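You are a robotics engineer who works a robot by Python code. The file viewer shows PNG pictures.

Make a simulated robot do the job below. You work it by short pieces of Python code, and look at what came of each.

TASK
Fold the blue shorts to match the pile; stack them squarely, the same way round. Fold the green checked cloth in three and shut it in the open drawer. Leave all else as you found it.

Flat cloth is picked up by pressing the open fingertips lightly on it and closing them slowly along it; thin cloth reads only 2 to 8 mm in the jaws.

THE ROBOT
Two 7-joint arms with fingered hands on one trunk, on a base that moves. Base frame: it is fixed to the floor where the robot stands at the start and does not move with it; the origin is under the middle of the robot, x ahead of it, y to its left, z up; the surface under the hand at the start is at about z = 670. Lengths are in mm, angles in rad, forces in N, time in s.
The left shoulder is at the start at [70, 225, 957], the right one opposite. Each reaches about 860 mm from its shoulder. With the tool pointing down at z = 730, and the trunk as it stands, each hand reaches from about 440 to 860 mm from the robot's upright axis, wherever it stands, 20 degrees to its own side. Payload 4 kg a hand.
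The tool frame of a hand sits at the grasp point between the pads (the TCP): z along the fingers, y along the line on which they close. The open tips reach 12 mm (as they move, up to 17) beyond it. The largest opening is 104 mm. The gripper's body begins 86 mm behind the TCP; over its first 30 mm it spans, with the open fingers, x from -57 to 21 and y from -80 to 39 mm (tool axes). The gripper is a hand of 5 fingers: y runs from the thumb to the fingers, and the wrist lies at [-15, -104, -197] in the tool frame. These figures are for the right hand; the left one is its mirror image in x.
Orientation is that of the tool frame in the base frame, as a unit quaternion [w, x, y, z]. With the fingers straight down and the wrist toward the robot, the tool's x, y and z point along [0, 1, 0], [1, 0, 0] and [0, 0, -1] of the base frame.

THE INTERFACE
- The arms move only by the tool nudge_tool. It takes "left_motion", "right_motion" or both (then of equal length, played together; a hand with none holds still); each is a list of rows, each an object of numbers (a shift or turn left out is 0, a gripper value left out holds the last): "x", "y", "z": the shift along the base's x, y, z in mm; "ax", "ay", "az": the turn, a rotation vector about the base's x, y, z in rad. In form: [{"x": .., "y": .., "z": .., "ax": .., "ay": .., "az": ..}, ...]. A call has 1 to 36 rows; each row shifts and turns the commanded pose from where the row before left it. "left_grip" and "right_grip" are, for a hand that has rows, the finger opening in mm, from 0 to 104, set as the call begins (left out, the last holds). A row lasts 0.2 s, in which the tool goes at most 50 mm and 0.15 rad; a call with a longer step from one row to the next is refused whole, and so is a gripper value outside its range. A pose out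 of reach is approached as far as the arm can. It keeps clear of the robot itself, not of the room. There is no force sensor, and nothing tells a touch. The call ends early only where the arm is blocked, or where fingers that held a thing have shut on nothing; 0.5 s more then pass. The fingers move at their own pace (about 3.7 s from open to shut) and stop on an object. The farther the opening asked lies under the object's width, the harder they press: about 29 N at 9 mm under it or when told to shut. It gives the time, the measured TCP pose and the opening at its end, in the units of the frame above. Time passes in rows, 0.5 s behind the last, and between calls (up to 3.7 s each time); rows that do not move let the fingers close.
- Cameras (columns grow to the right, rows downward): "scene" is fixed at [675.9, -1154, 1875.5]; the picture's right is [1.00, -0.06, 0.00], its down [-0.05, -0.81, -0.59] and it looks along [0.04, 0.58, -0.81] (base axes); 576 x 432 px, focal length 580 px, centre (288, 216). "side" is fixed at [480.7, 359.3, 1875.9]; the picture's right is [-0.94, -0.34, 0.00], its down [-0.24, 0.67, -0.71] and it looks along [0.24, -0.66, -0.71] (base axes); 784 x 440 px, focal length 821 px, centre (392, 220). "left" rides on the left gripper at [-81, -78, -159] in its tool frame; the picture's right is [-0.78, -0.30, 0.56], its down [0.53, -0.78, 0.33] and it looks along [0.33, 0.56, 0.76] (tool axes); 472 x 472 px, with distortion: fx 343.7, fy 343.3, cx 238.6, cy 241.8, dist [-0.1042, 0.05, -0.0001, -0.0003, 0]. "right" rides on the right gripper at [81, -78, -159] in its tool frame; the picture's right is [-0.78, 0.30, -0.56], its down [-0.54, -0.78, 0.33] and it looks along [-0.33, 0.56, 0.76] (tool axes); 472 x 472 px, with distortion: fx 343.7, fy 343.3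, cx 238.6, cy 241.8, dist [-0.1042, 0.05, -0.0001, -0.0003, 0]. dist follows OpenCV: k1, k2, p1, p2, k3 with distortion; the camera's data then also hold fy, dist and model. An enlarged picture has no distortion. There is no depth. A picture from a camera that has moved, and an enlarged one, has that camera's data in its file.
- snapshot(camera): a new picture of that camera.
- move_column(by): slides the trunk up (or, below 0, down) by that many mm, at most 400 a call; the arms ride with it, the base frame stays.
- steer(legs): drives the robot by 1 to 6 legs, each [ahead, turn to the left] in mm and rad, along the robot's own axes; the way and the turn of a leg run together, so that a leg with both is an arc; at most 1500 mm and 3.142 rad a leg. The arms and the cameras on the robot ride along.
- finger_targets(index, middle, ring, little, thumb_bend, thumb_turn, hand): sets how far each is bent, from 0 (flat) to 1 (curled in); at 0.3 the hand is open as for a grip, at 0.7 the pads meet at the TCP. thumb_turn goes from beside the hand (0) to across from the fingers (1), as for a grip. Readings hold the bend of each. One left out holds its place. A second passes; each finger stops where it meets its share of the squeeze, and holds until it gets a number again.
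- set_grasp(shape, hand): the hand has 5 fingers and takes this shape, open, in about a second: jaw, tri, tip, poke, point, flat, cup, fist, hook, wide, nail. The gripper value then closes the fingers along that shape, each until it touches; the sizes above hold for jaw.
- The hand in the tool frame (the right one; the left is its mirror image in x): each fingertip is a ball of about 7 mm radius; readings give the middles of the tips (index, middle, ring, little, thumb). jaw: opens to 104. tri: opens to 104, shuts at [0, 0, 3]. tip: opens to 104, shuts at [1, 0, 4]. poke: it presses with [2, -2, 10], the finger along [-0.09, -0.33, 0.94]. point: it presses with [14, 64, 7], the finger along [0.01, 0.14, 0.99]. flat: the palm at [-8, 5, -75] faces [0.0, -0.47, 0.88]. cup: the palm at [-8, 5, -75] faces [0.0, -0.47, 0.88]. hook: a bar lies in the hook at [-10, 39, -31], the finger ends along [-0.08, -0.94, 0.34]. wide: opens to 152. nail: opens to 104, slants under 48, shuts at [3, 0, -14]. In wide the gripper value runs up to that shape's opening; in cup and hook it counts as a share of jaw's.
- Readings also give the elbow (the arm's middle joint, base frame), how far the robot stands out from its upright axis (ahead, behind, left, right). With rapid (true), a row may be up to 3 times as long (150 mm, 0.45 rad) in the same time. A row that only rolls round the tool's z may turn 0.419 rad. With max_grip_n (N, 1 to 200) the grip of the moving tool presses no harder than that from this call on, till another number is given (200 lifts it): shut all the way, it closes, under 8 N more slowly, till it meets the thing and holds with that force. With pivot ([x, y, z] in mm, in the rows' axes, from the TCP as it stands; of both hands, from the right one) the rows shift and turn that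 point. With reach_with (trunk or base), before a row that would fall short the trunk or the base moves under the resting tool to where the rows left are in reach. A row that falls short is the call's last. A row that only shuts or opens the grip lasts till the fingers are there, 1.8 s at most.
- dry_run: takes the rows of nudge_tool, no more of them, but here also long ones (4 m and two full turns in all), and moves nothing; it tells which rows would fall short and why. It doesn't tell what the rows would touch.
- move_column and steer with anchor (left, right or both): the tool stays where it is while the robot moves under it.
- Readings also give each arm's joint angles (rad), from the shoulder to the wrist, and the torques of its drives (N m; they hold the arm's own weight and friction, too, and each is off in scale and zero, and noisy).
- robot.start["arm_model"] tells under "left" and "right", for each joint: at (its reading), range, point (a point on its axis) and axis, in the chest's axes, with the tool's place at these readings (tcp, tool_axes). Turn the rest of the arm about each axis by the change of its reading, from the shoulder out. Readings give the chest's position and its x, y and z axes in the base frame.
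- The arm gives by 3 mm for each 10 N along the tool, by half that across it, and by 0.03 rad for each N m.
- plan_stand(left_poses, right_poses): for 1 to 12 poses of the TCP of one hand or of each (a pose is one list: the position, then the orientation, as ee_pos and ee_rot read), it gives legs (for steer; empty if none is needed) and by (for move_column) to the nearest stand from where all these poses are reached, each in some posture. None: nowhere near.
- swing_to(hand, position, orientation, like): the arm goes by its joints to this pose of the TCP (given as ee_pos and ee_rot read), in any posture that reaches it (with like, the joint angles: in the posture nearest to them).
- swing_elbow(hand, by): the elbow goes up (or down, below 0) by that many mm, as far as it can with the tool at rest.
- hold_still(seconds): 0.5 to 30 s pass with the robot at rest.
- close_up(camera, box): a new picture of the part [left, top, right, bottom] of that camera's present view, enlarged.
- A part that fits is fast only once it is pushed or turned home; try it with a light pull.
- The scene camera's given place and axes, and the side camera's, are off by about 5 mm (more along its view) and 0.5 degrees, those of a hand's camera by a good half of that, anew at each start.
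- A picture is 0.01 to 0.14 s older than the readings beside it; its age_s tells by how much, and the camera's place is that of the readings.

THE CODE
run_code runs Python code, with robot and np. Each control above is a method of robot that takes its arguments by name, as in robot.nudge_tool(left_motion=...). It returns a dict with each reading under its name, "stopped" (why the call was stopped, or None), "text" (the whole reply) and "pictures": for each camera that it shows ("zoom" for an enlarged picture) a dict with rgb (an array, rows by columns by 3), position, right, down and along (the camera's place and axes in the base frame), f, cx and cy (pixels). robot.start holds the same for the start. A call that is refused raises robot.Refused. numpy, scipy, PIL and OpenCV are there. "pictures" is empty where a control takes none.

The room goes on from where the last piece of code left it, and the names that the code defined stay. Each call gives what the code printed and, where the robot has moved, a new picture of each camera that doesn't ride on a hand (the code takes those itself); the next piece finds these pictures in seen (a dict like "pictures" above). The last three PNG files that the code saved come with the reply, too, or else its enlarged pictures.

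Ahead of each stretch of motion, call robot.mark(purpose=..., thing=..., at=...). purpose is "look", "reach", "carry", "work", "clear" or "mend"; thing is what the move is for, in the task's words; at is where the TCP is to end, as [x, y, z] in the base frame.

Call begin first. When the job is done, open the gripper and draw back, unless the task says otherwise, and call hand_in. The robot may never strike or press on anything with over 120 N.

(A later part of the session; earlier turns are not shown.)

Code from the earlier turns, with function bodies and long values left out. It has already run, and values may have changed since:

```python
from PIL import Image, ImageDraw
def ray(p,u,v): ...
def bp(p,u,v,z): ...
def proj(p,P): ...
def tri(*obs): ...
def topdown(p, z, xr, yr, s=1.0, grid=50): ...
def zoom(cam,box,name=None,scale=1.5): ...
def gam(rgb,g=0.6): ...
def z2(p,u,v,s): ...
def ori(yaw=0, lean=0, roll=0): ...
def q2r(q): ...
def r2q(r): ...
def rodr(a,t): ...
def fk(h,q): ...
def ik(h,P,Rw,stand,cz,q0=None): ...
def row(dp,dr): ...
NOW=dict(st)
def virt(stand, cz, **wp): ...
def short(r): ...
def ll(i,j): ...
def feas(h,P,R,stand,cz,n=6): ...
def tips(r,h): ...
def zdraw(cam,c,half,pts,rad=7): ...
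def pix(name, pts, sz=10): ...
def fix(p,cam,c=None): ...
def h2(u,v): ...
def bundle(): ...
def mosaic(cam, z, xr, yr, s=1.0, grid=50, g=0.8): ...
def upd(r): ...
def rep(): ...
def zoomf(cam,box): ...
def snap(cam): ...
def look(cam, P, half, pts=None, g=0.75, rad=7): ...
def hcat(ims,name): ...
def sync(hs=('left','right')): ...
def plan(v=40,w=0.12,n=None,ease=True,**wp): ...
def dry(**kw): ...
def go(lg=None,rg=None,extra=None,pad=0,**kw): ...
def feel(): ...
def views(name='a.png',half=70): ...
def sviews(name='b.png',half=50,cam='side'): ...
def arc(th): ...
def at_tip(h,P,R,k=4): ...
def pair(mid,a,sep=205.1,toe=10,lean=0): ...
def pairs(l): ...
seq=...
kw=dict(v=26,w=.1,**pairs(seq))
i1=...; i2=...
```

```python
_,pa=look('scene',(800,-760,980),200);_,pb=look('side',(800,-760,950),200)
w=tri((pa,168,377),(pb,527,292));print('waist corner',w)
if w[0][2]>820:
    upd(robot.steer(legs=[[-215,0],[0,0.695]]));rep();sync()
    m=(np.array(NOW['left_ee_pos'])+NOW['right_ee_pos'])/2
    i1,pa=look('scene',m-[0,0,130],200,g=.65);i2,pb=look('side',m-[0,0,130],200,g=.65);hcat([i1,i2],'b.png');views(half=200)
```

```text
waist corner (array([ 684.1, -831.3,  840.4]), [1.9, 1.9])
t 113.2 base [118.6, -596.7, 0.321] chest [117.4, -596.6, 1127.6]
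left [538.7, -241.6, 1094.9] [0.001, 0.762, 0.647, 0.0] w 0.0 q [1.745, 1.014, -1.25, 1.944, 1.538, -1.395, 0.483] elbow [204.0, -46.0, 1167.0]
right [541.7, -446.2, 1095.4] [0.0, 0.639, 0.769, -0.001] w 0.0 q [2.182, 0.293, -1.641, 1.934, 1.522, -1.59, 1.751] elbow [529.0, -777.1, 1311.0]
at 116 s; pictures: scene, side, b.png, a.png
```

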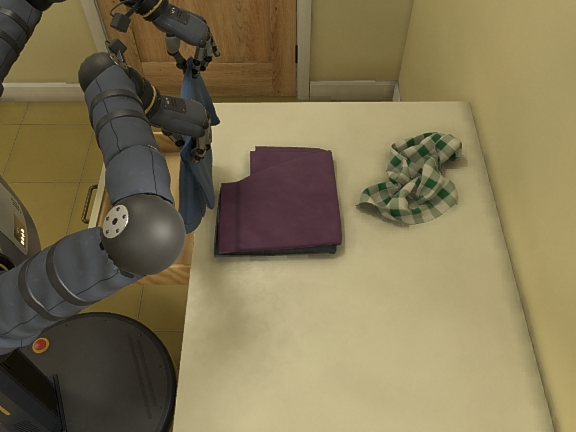

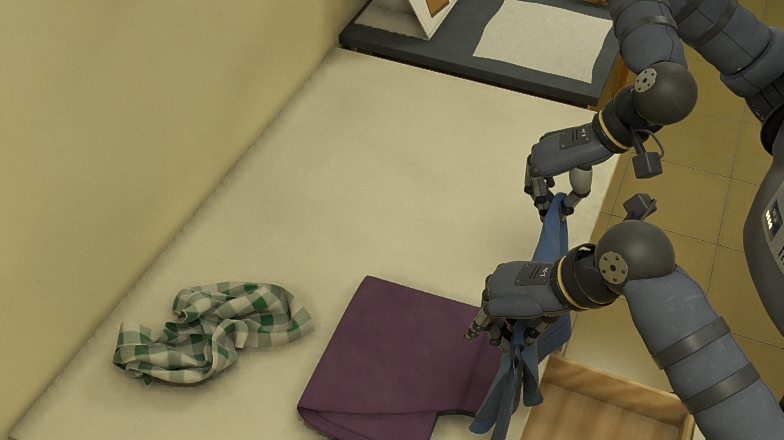

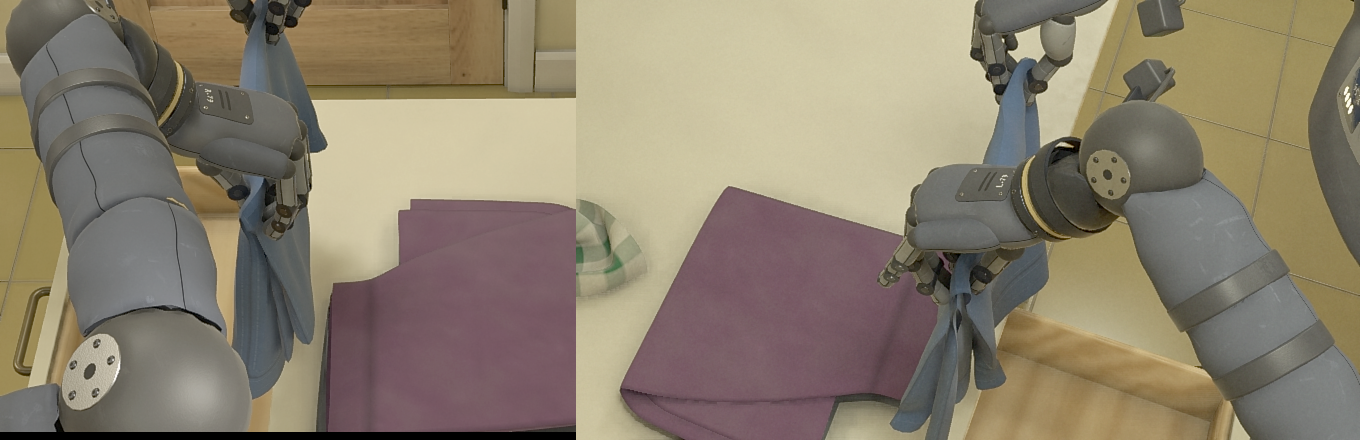

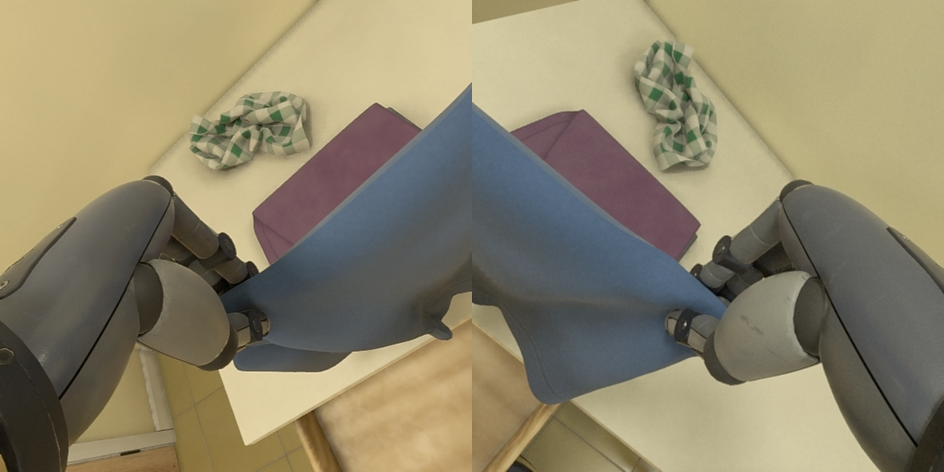

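```python
YM=-350.5
seq=[pair((536,YM,1062),0),pair((556,YM,1032),0),pair((592,YM,1001),0),pair((645,YM,983),0),pair((680,YM,952),0)]
kw=dict(v=20,**pairs(seq))
ok=dry(v=20,**pairs(seq+[pair((803,YM,830),0)]))
if ok:
    go(**kw)
    i1,pa=look('scene',(630,-400,860),130,g=.65);i2,pb=look('side',(630,-300,860),130,g=.65);hcat([i1,i2],'b.png');views(half=200)
```

```text
dry 22 rows: every row is in reach
left at [680.0, -248.6, 951.6] err [ 0.  -0.7 -0.4] rot 0.3 w 0.0
right at [679.4, -453.0, 952.0] err [-0.6  0.1  0. ] rot 0.2 w 0.0
at 119 s; pictures: scene, side, b.png, a.png
```

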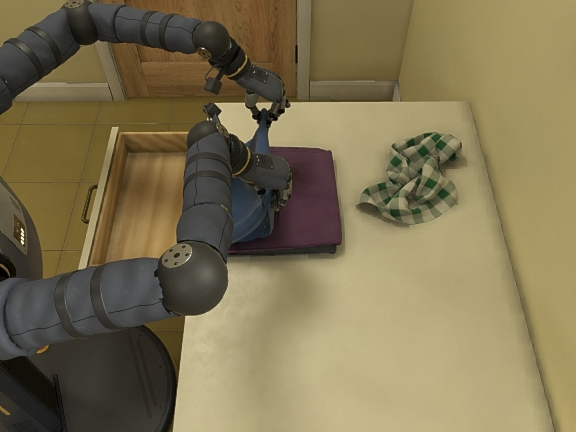

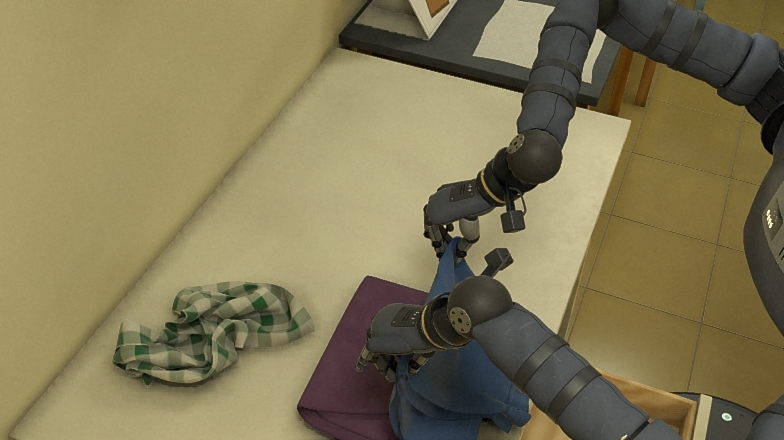

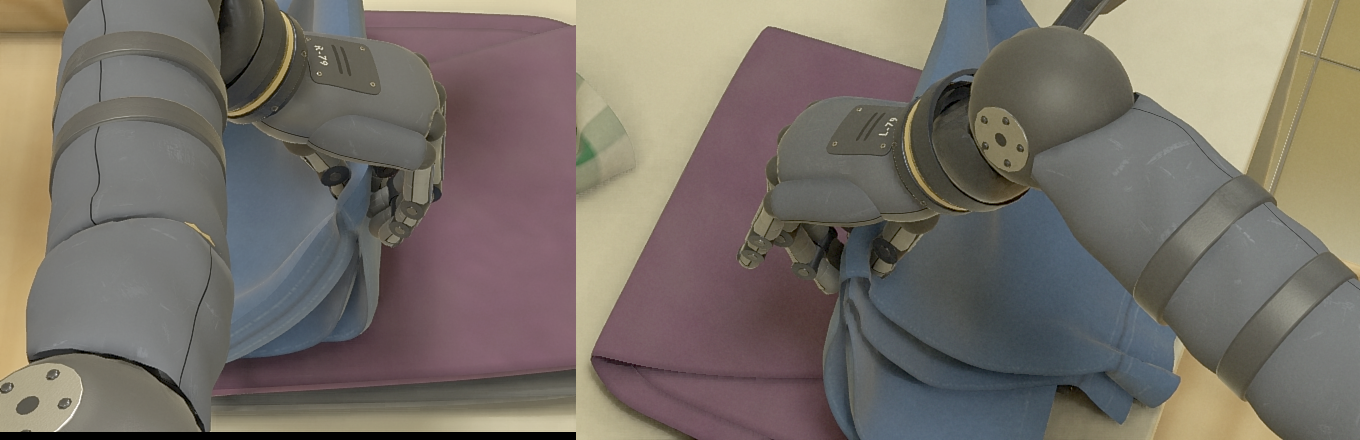

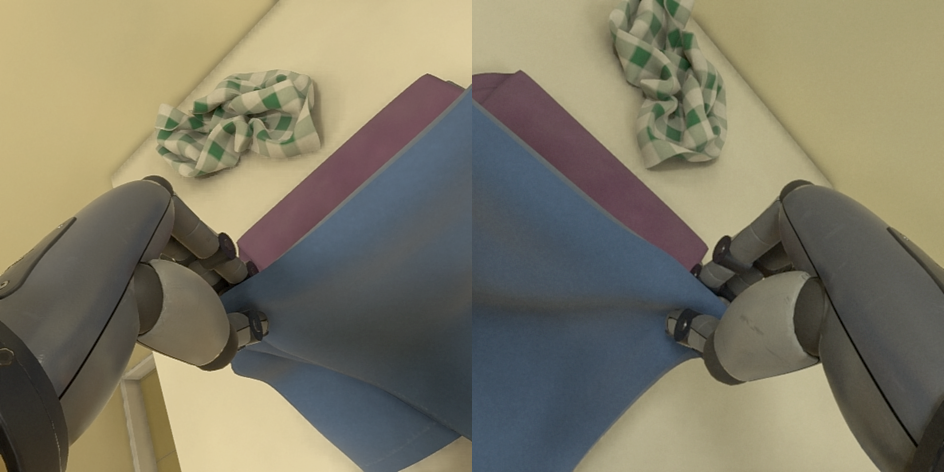

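```python
seq=[pair((745,YM-2,890),0),pair((800,YM-3,835),0)]
go(v=20,**pairs(seq))
i1,pa=look('scene',(700,-350,820),190,g=.65);i2,pb=look('side',(700,-330,820),170,g=.65);hcat([i1,i2],'b.png');views(half=200)
im,_=mosaic('scene',815,(500,900),(-560,-140),1.8);im2,_=mosaic('side',815,(500,900),(-560,-140),1.8);hcat([im,im2],'c.png')
```

```text
left at [797.5, -251.2, 838.0] err [-2.5 -0.2  3. ] rot 0.4 w 0.0
right at [797.2, -455.5, 836.9] err [-2.8  0.6  1.9] rot 0.2 w 0.0
at 121 s; pictures: scene, side, b.png, a.png, c.png
```

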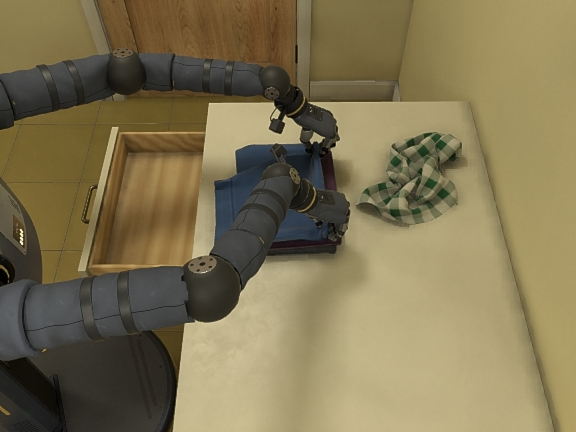

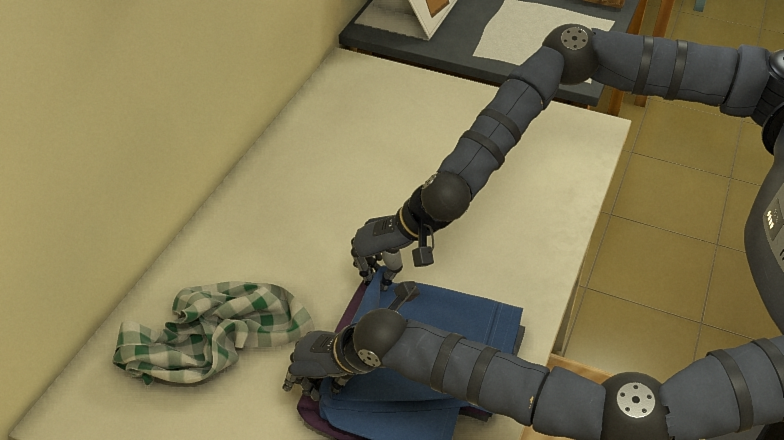

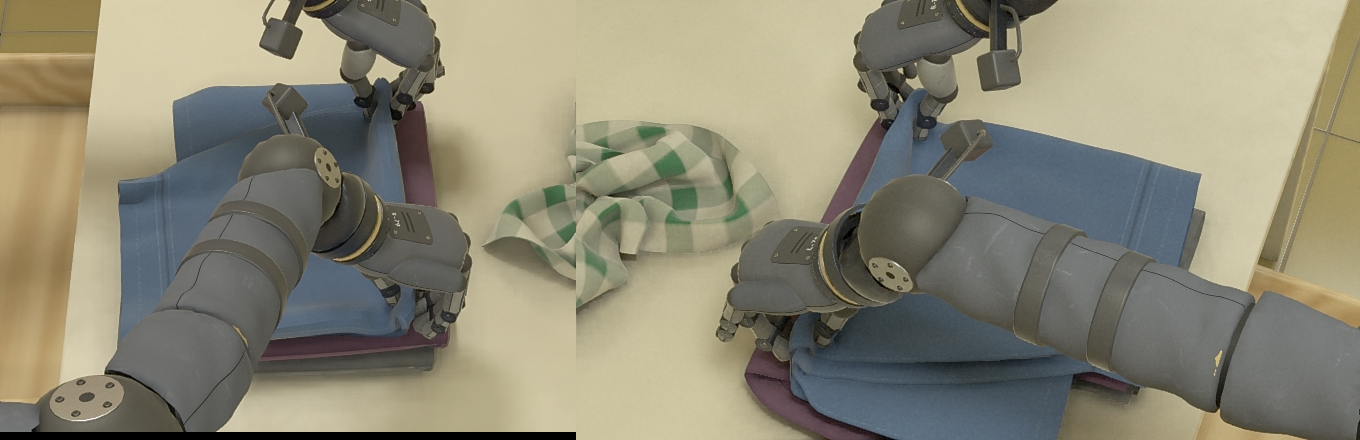

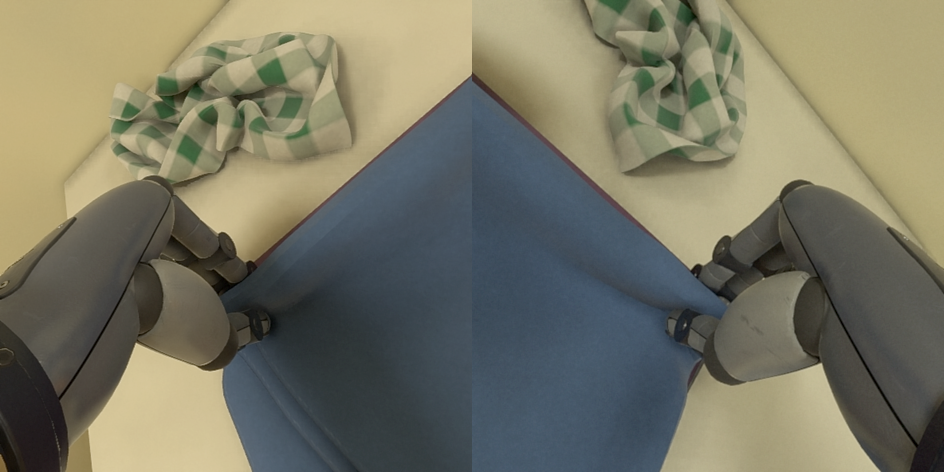

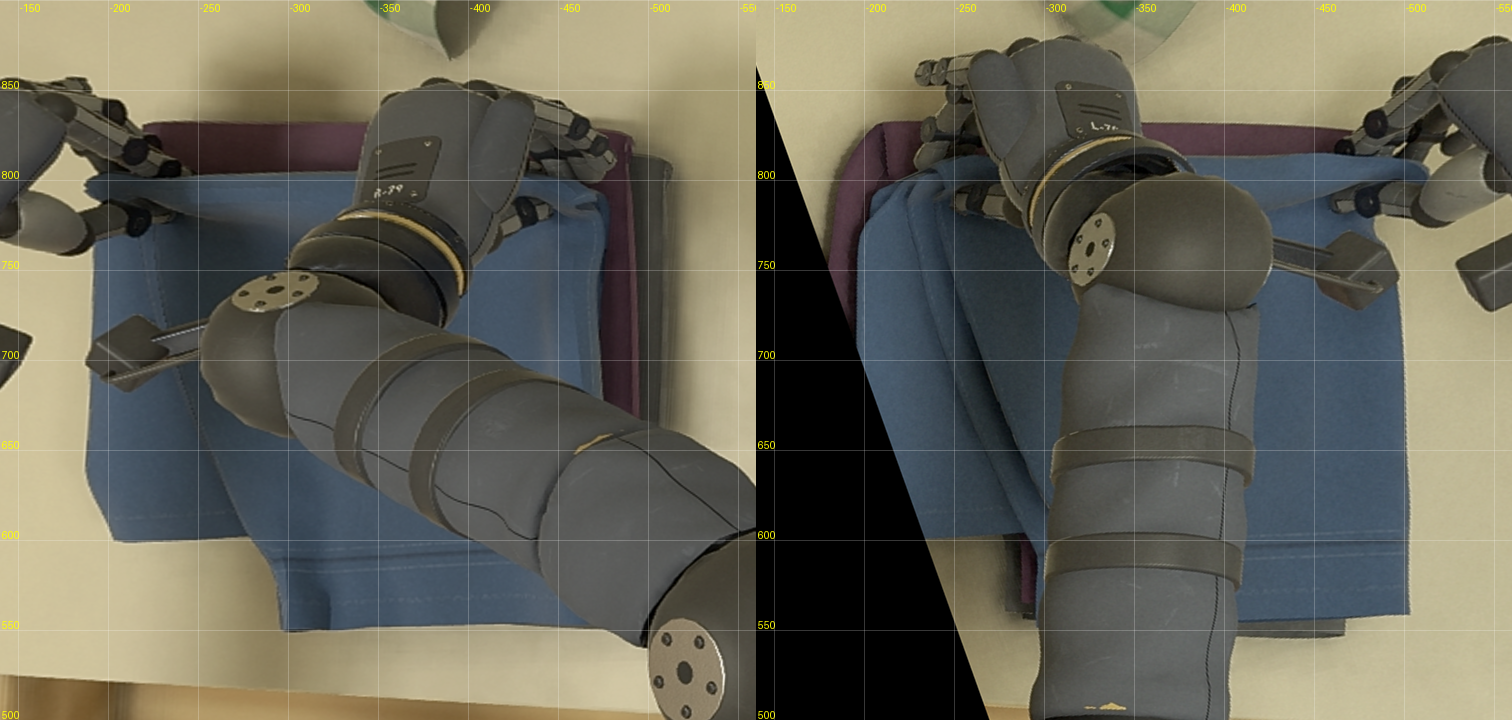

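```python
go(v=8,**pairs([pair((801,YM-3,843),0),pair((819,YM-3,843),0)]))
im,_=mosaic('scene',820,(500,900),(-560,-140),1.8);im2,_=mosaic('side',820,(500,900),(-560,-140),1.8);hcat([im,im2],'c.png')
sviews(half=70)
```

```text
left at [818.4, -251.1, 843.1] err [-0.6 -0.2  0.1] rot 0.4 w 0.0
right at [817.7, -455.9, 843.4] err [-1.3  0.2  0.4] rot 0.2 w 0.0
at 123 s; pictures: scene, side, c.png, b.png
```

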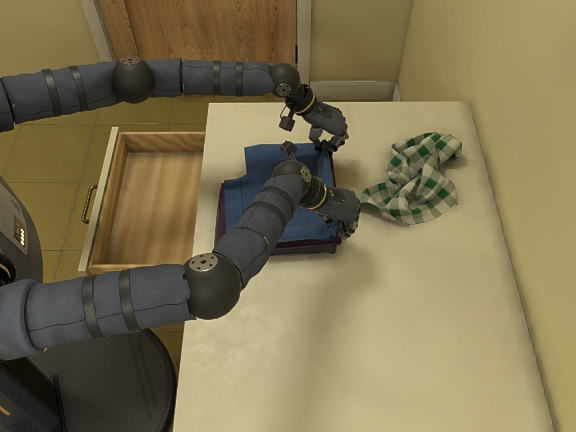

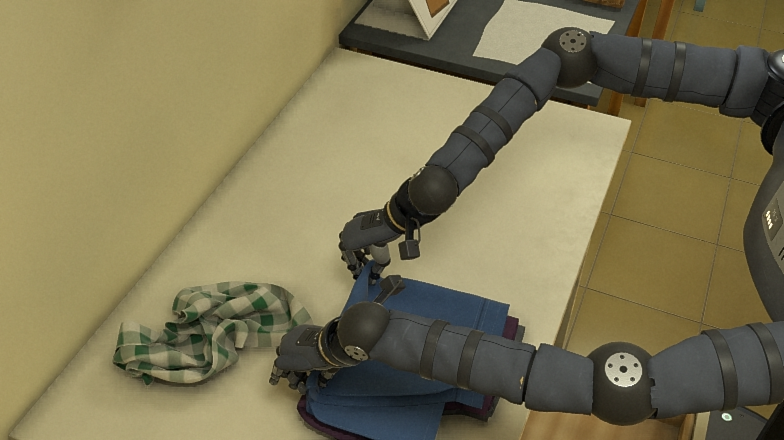

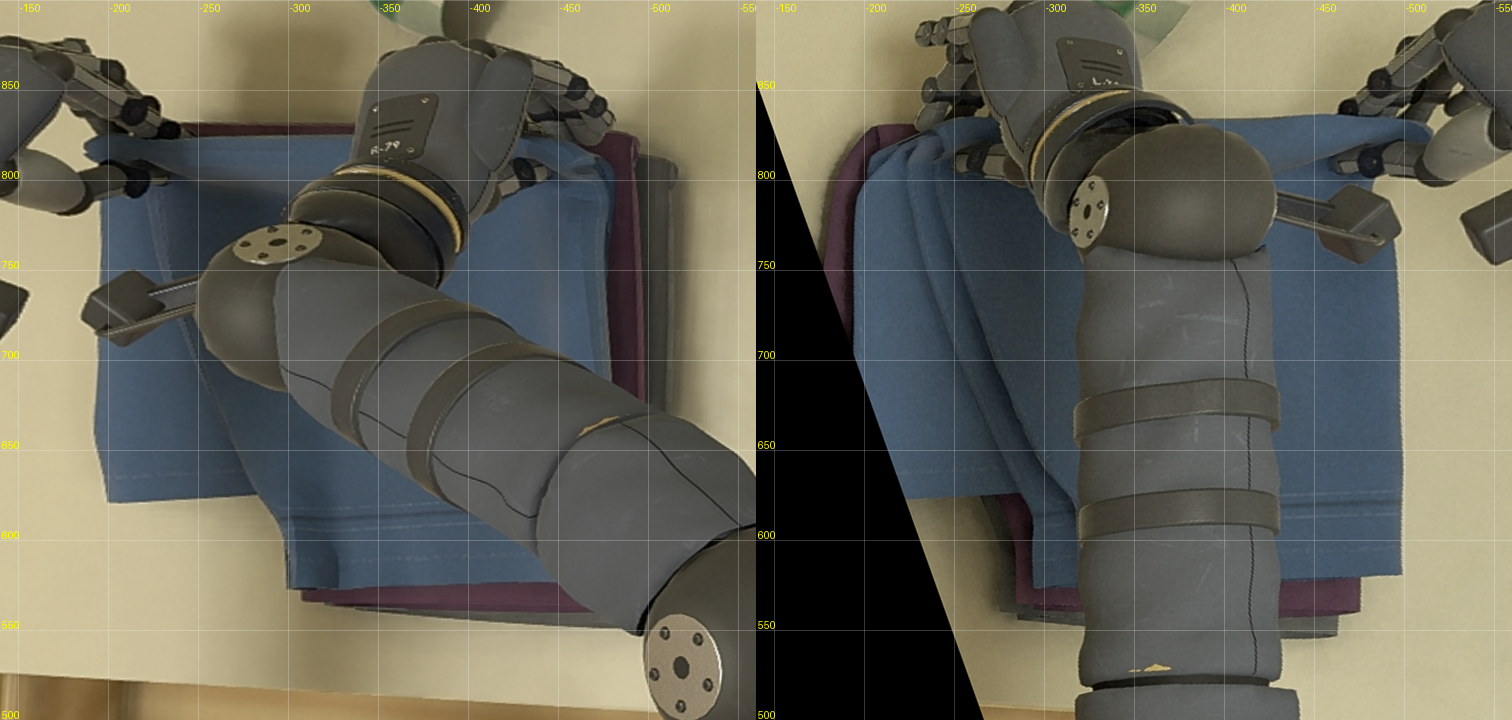

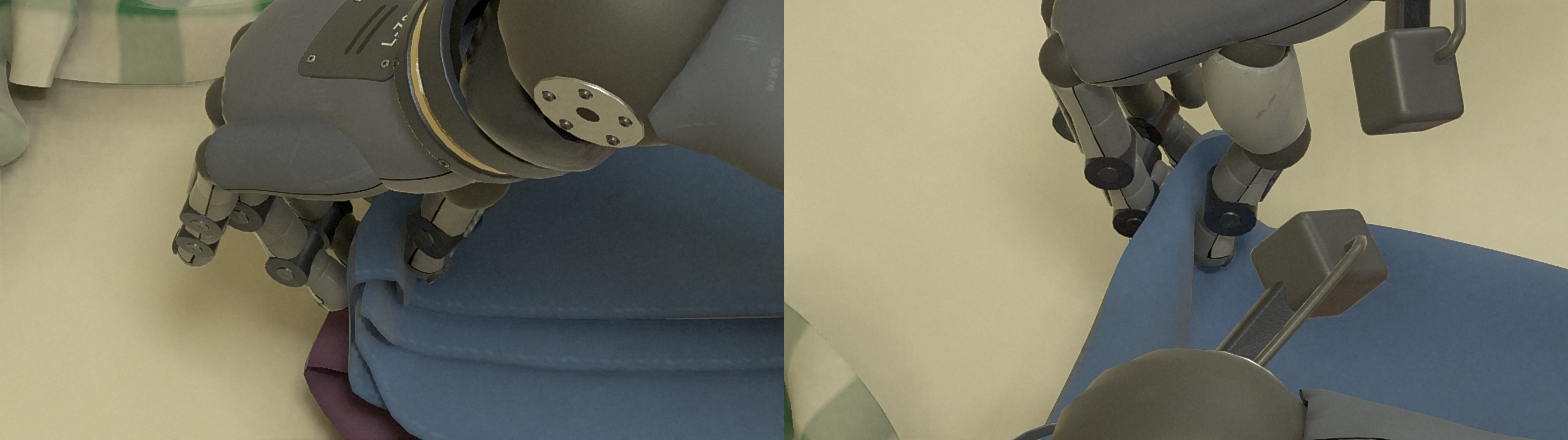

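```python
robot.mark(purpose='clear',thing='blue shorts',at=[845,-456,930])
kw=dict(n=7,ease=False,**pairs([pair((842,YM-3,849),0,lean=12)]))
if dry(**kw):
    go(lg=45,rg=45,**kw)
    kw=dict(v=30,left=[((846,-249,880),ori(-10,14)),((780,-170,990),ori(-10,10))],right=[((846,-458,880),ori(10,12)),((800,-560,990),ori(10,8))])
    if dry(**kw): go(**kw)
im,_=mosaic('scene',820,(500,900),(-560,-140),1.8);im2,_=mosaic('side',820,(500,900),(-560,-140),1.8);hcat([im,im2],'c.png')
hcat([Image.fromarray(gam(snap(c)['rgb'],.8)).resize((708,708),Image.LANCZOS) for c in ('left','right')],'a.png')
```

```text
dry 7 rows: every row is in reach
left at [841.1, -251.0, 849.1] err [-0.9 -0.1  0.1] rot 0.2 w 45.9
right at [842.0, -456.2, 848.9] err [ 0.  -0.1 -0.1] rot 0.2 w 44.9
dry 8 rows: every row is in reach
left at [778.9, -169.9, 991.2] err [-1.1  0.1  1.2] rot 0.3 w 45.9
right at [798.9, -559.5, 991.1] err [-1.1  0.5  1.1] rot 0.2 w 44.9
at 127 s; pictures: scene, side, c.png, a.png
```

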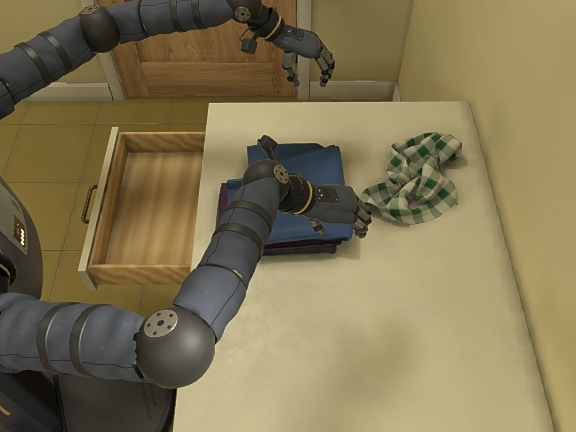

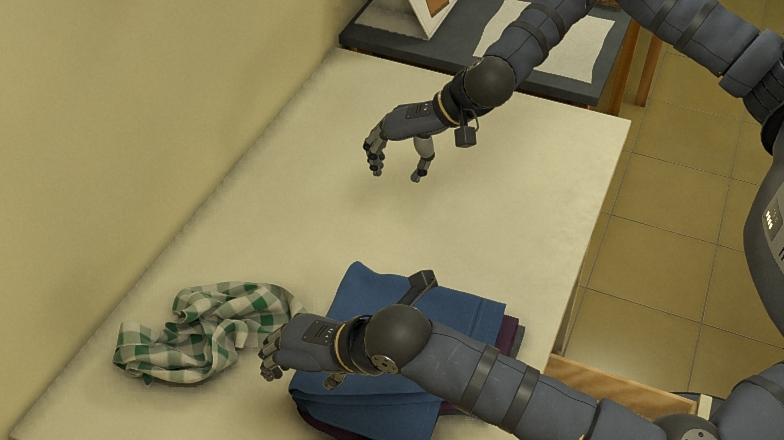

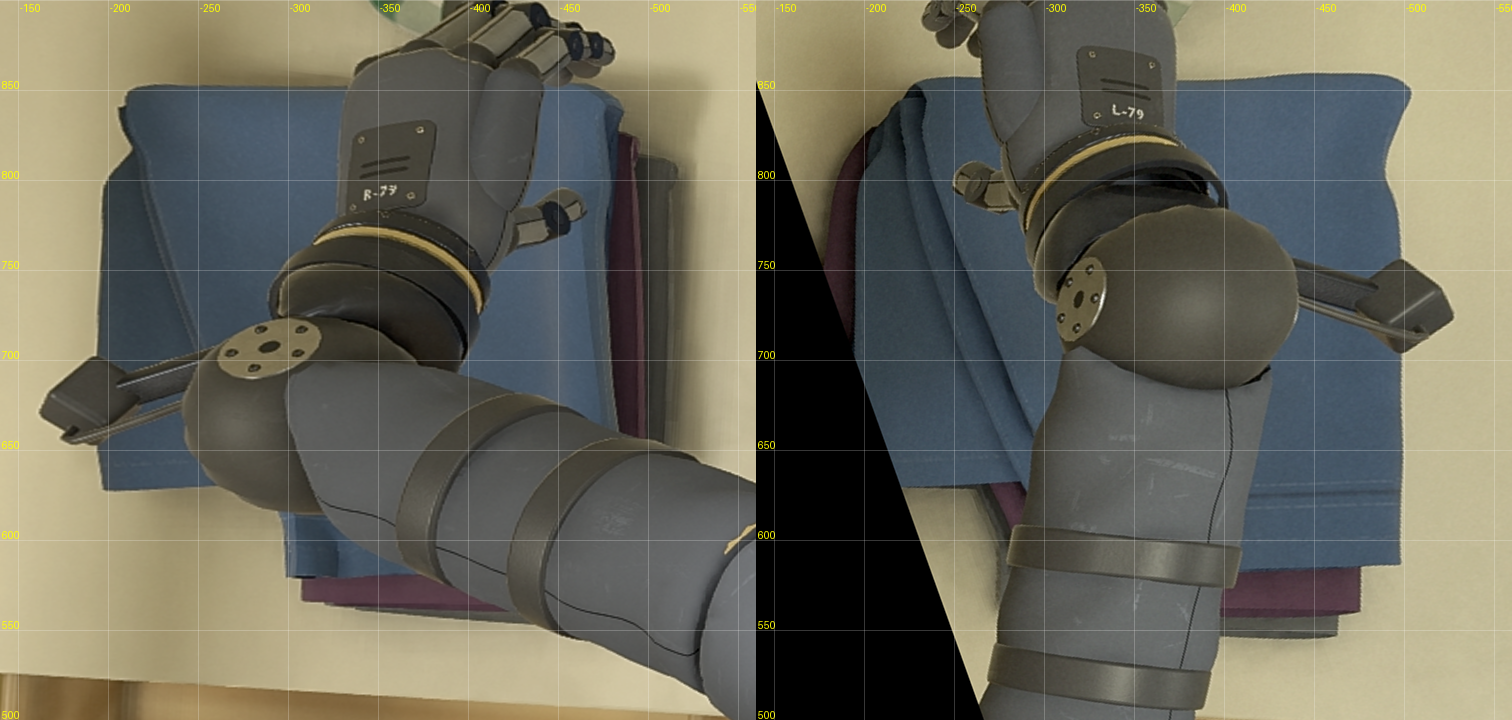

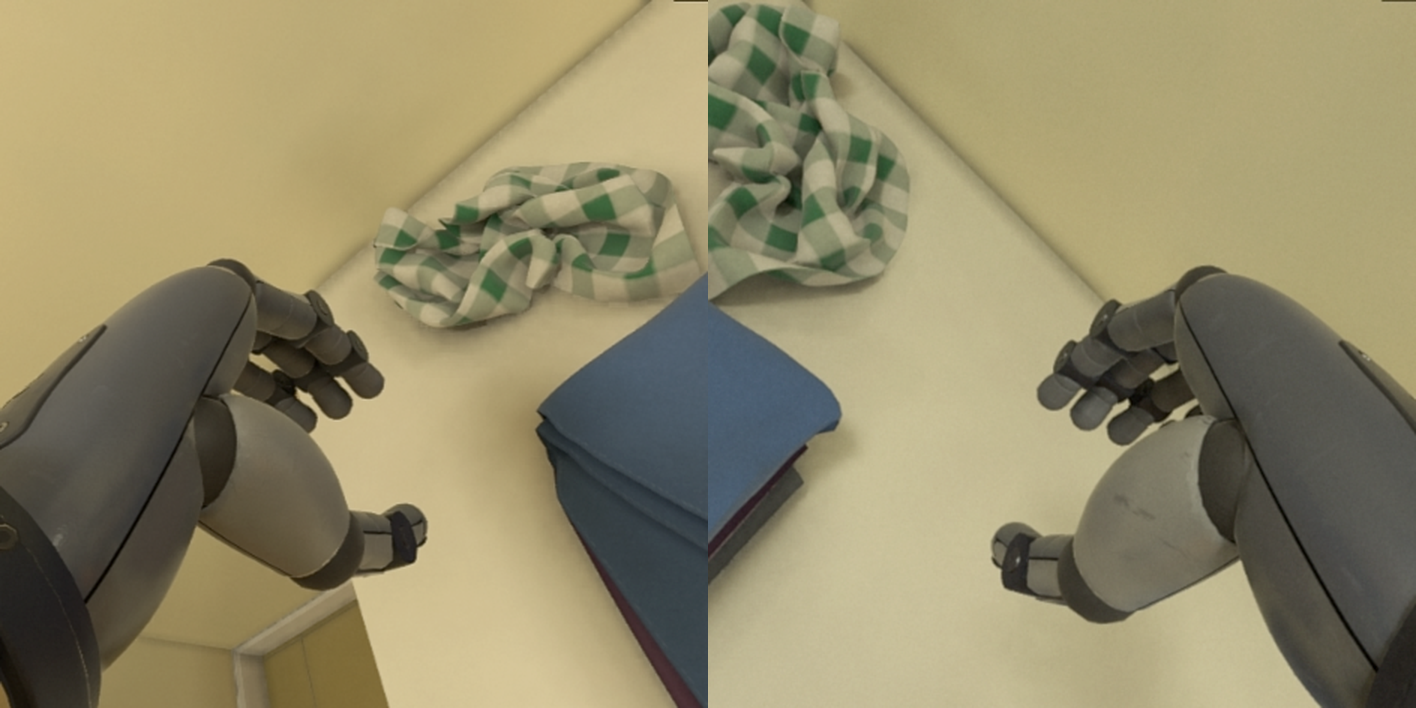

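```python
C=(1030,-290,810)
i1,gl=look('left',C,175,g=.8);i1.resize((1180,1180),Image.LANCZOS).save('a.png')
i2,gd=look('side',C,115,g=.8);i2.resize((1372,770),Image.LANCZOS).save('b.png')
i3,gs=look('scene',C,140,g=.8);i3.resize((1152,864),Image.LANCZOS).save('c.png')
```

```text
at 127 s; pictures: a.png, b.png, c.png
```

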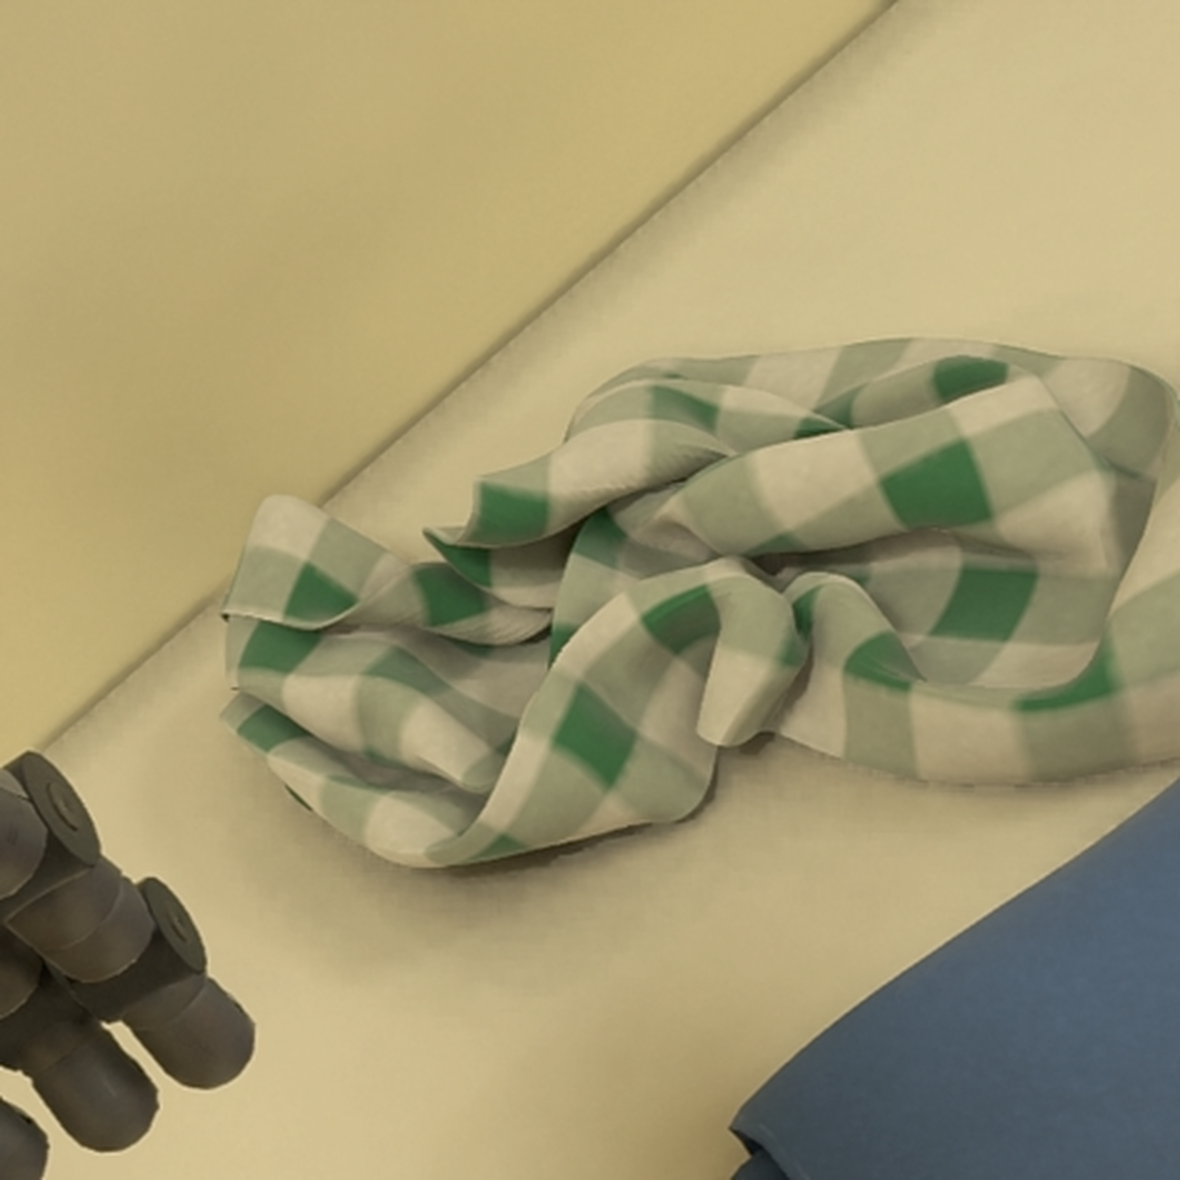

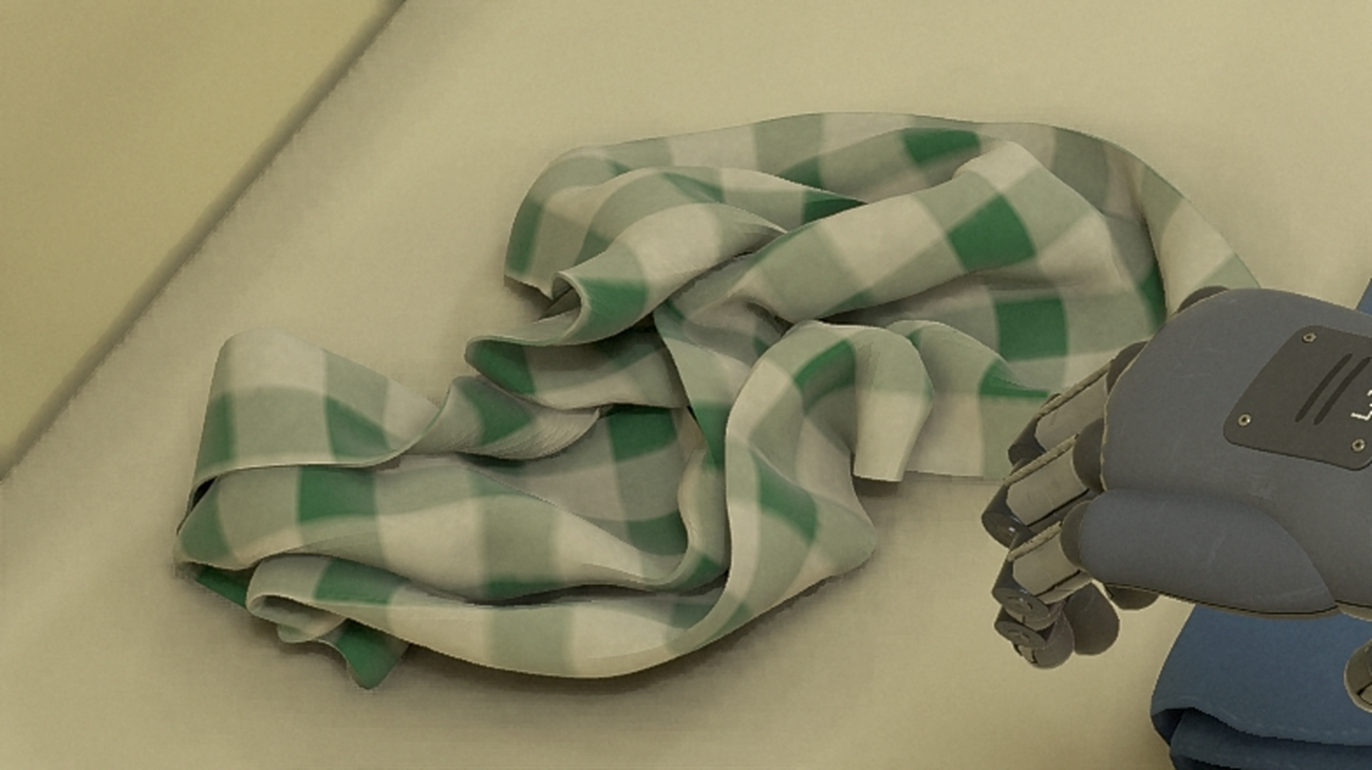

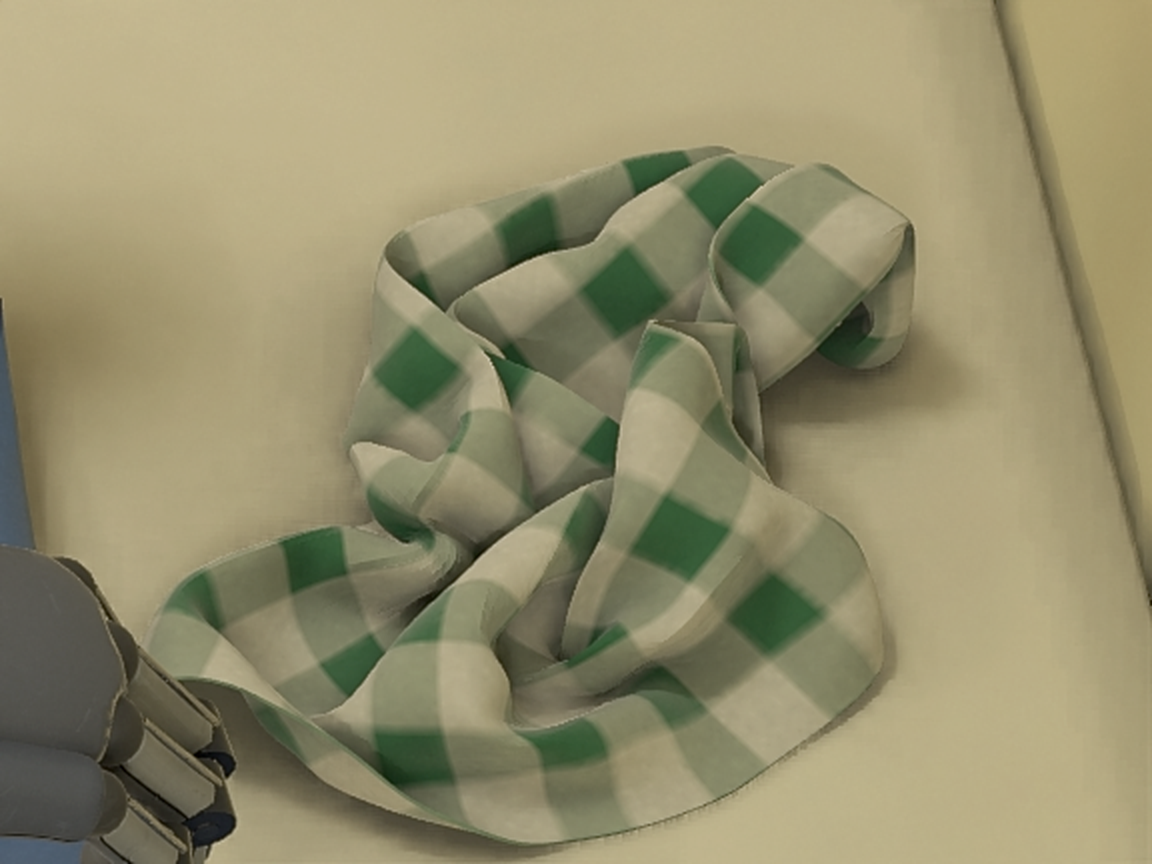

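```python
robot.mark(purpose='reach',thing='blue shorts, folded edge',at=[875,-355,822])
upd(robot.steer(legs=[[0,-0.60],[150,0.2]]));rep();sync()
im,_=mosaic('scene',820,(500,950),(-560,-140),1.8);im2,_=mosaic('side',820,(500,950),(-560,-140),1.8);hcat([im,im2],'c.png')
hcat([Image.fromarray(gam(snap(c)['rgb'],.8)).resize((708,708),Image.LANCZOS) for c in ('left','right')],'a.png')
```

```text
t 130.1 base [265.6, -619.8, -0.076] chest [267.6, -622.4, 1127.0]
left [1042.6, -482.7, 988.9] [0.076, 0.873, 0.481, 0.04] w 45.9 q [1.513, 0.548, -1.295, 0.986, 1.461, -0.93, -0.091] elbow [654.0, -270.0, 1116.0]
right [911.8, -850.5, 989.2] [0.054, 0.779, 0.624, 0.043] w 44.9 q [1.958, 0.641, -1.981, 1.656, 1.091, -1.086, 1.34] elbow [563.0, -1054.0, 1224.0]
at 130 s; pictures: scene, side, c.png, a.png
```

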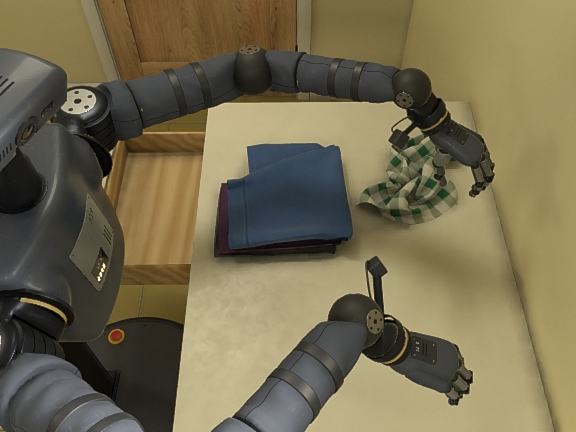

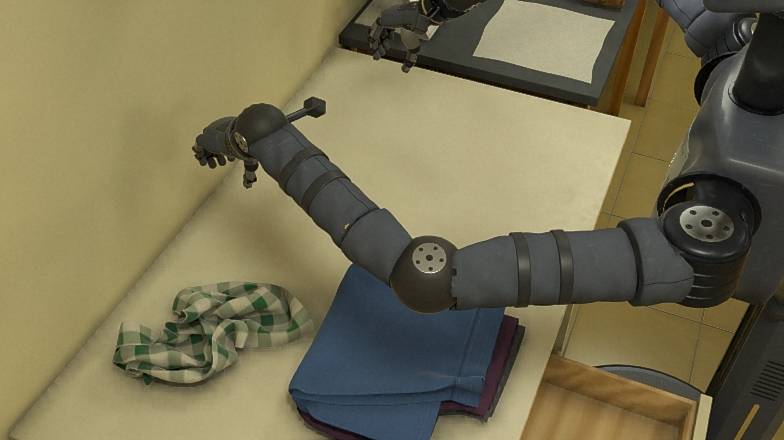

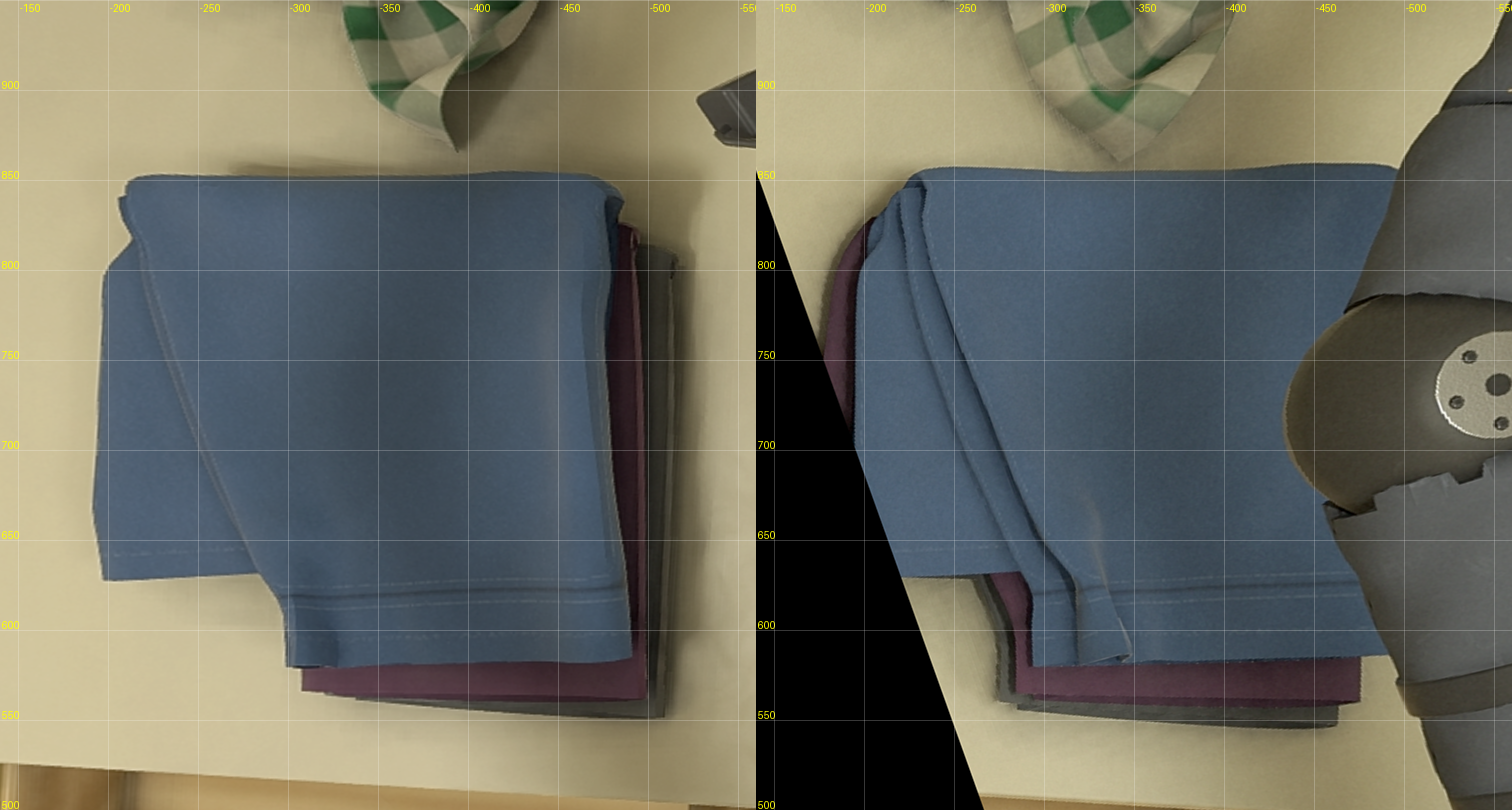

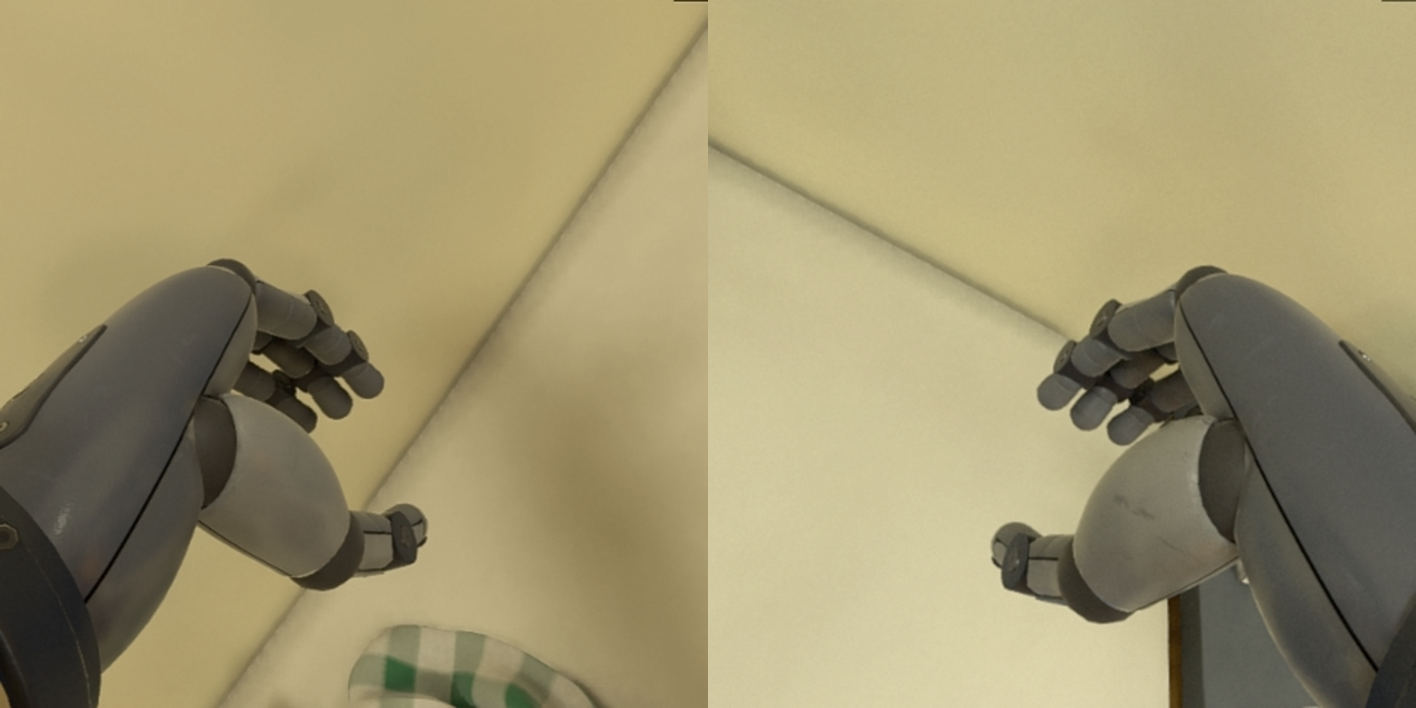

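```python
kw=dict(left=[((900,-370,900),ori(-75)),((878,-355,850),ori(-87)),((876,-355,821),None)],v=36,w=.12)
if dry(left=kw['left']+[((844,-355,821),None)]):
    go(lg=104,pad=1,**kw)
    print(tips(NOW,'left').round())
    robot.mark(purpose='work',thing='blue shorts: square them on the pile',at=[844,-355,821])
    go(left=[((844,-355,821),None)],v=7)
    im,_=mosaic('scene',820,(500,950),(-560,-140),1.8);im2,_=mosaic('side',820,(500,950),(-560,-140),1.8);hcat([im,im2],'c.png')
    i1,_=look('left',(860,-360,810),110);i1.resize((800,800)).save('a.png')
```

```text
dry 12 rows: every row is in reach
left at [874.1, -355.5, 822.0] err [-1.9 -0.5  1. ] rot 0.4 w 97.8
[[ 870. -413.  819.]
 [ 888. -414.  818.]
 [ 905. -414.  822.]
 [ 920. -410.  843.]
 [ 871. -297.  819.]]
left at [842.6, -355.0, 822.4] err [-1.4  0.   1.4] rot 0.4 w 104.0
at 135 s; pictures: scene, side, c.png, a.png
```

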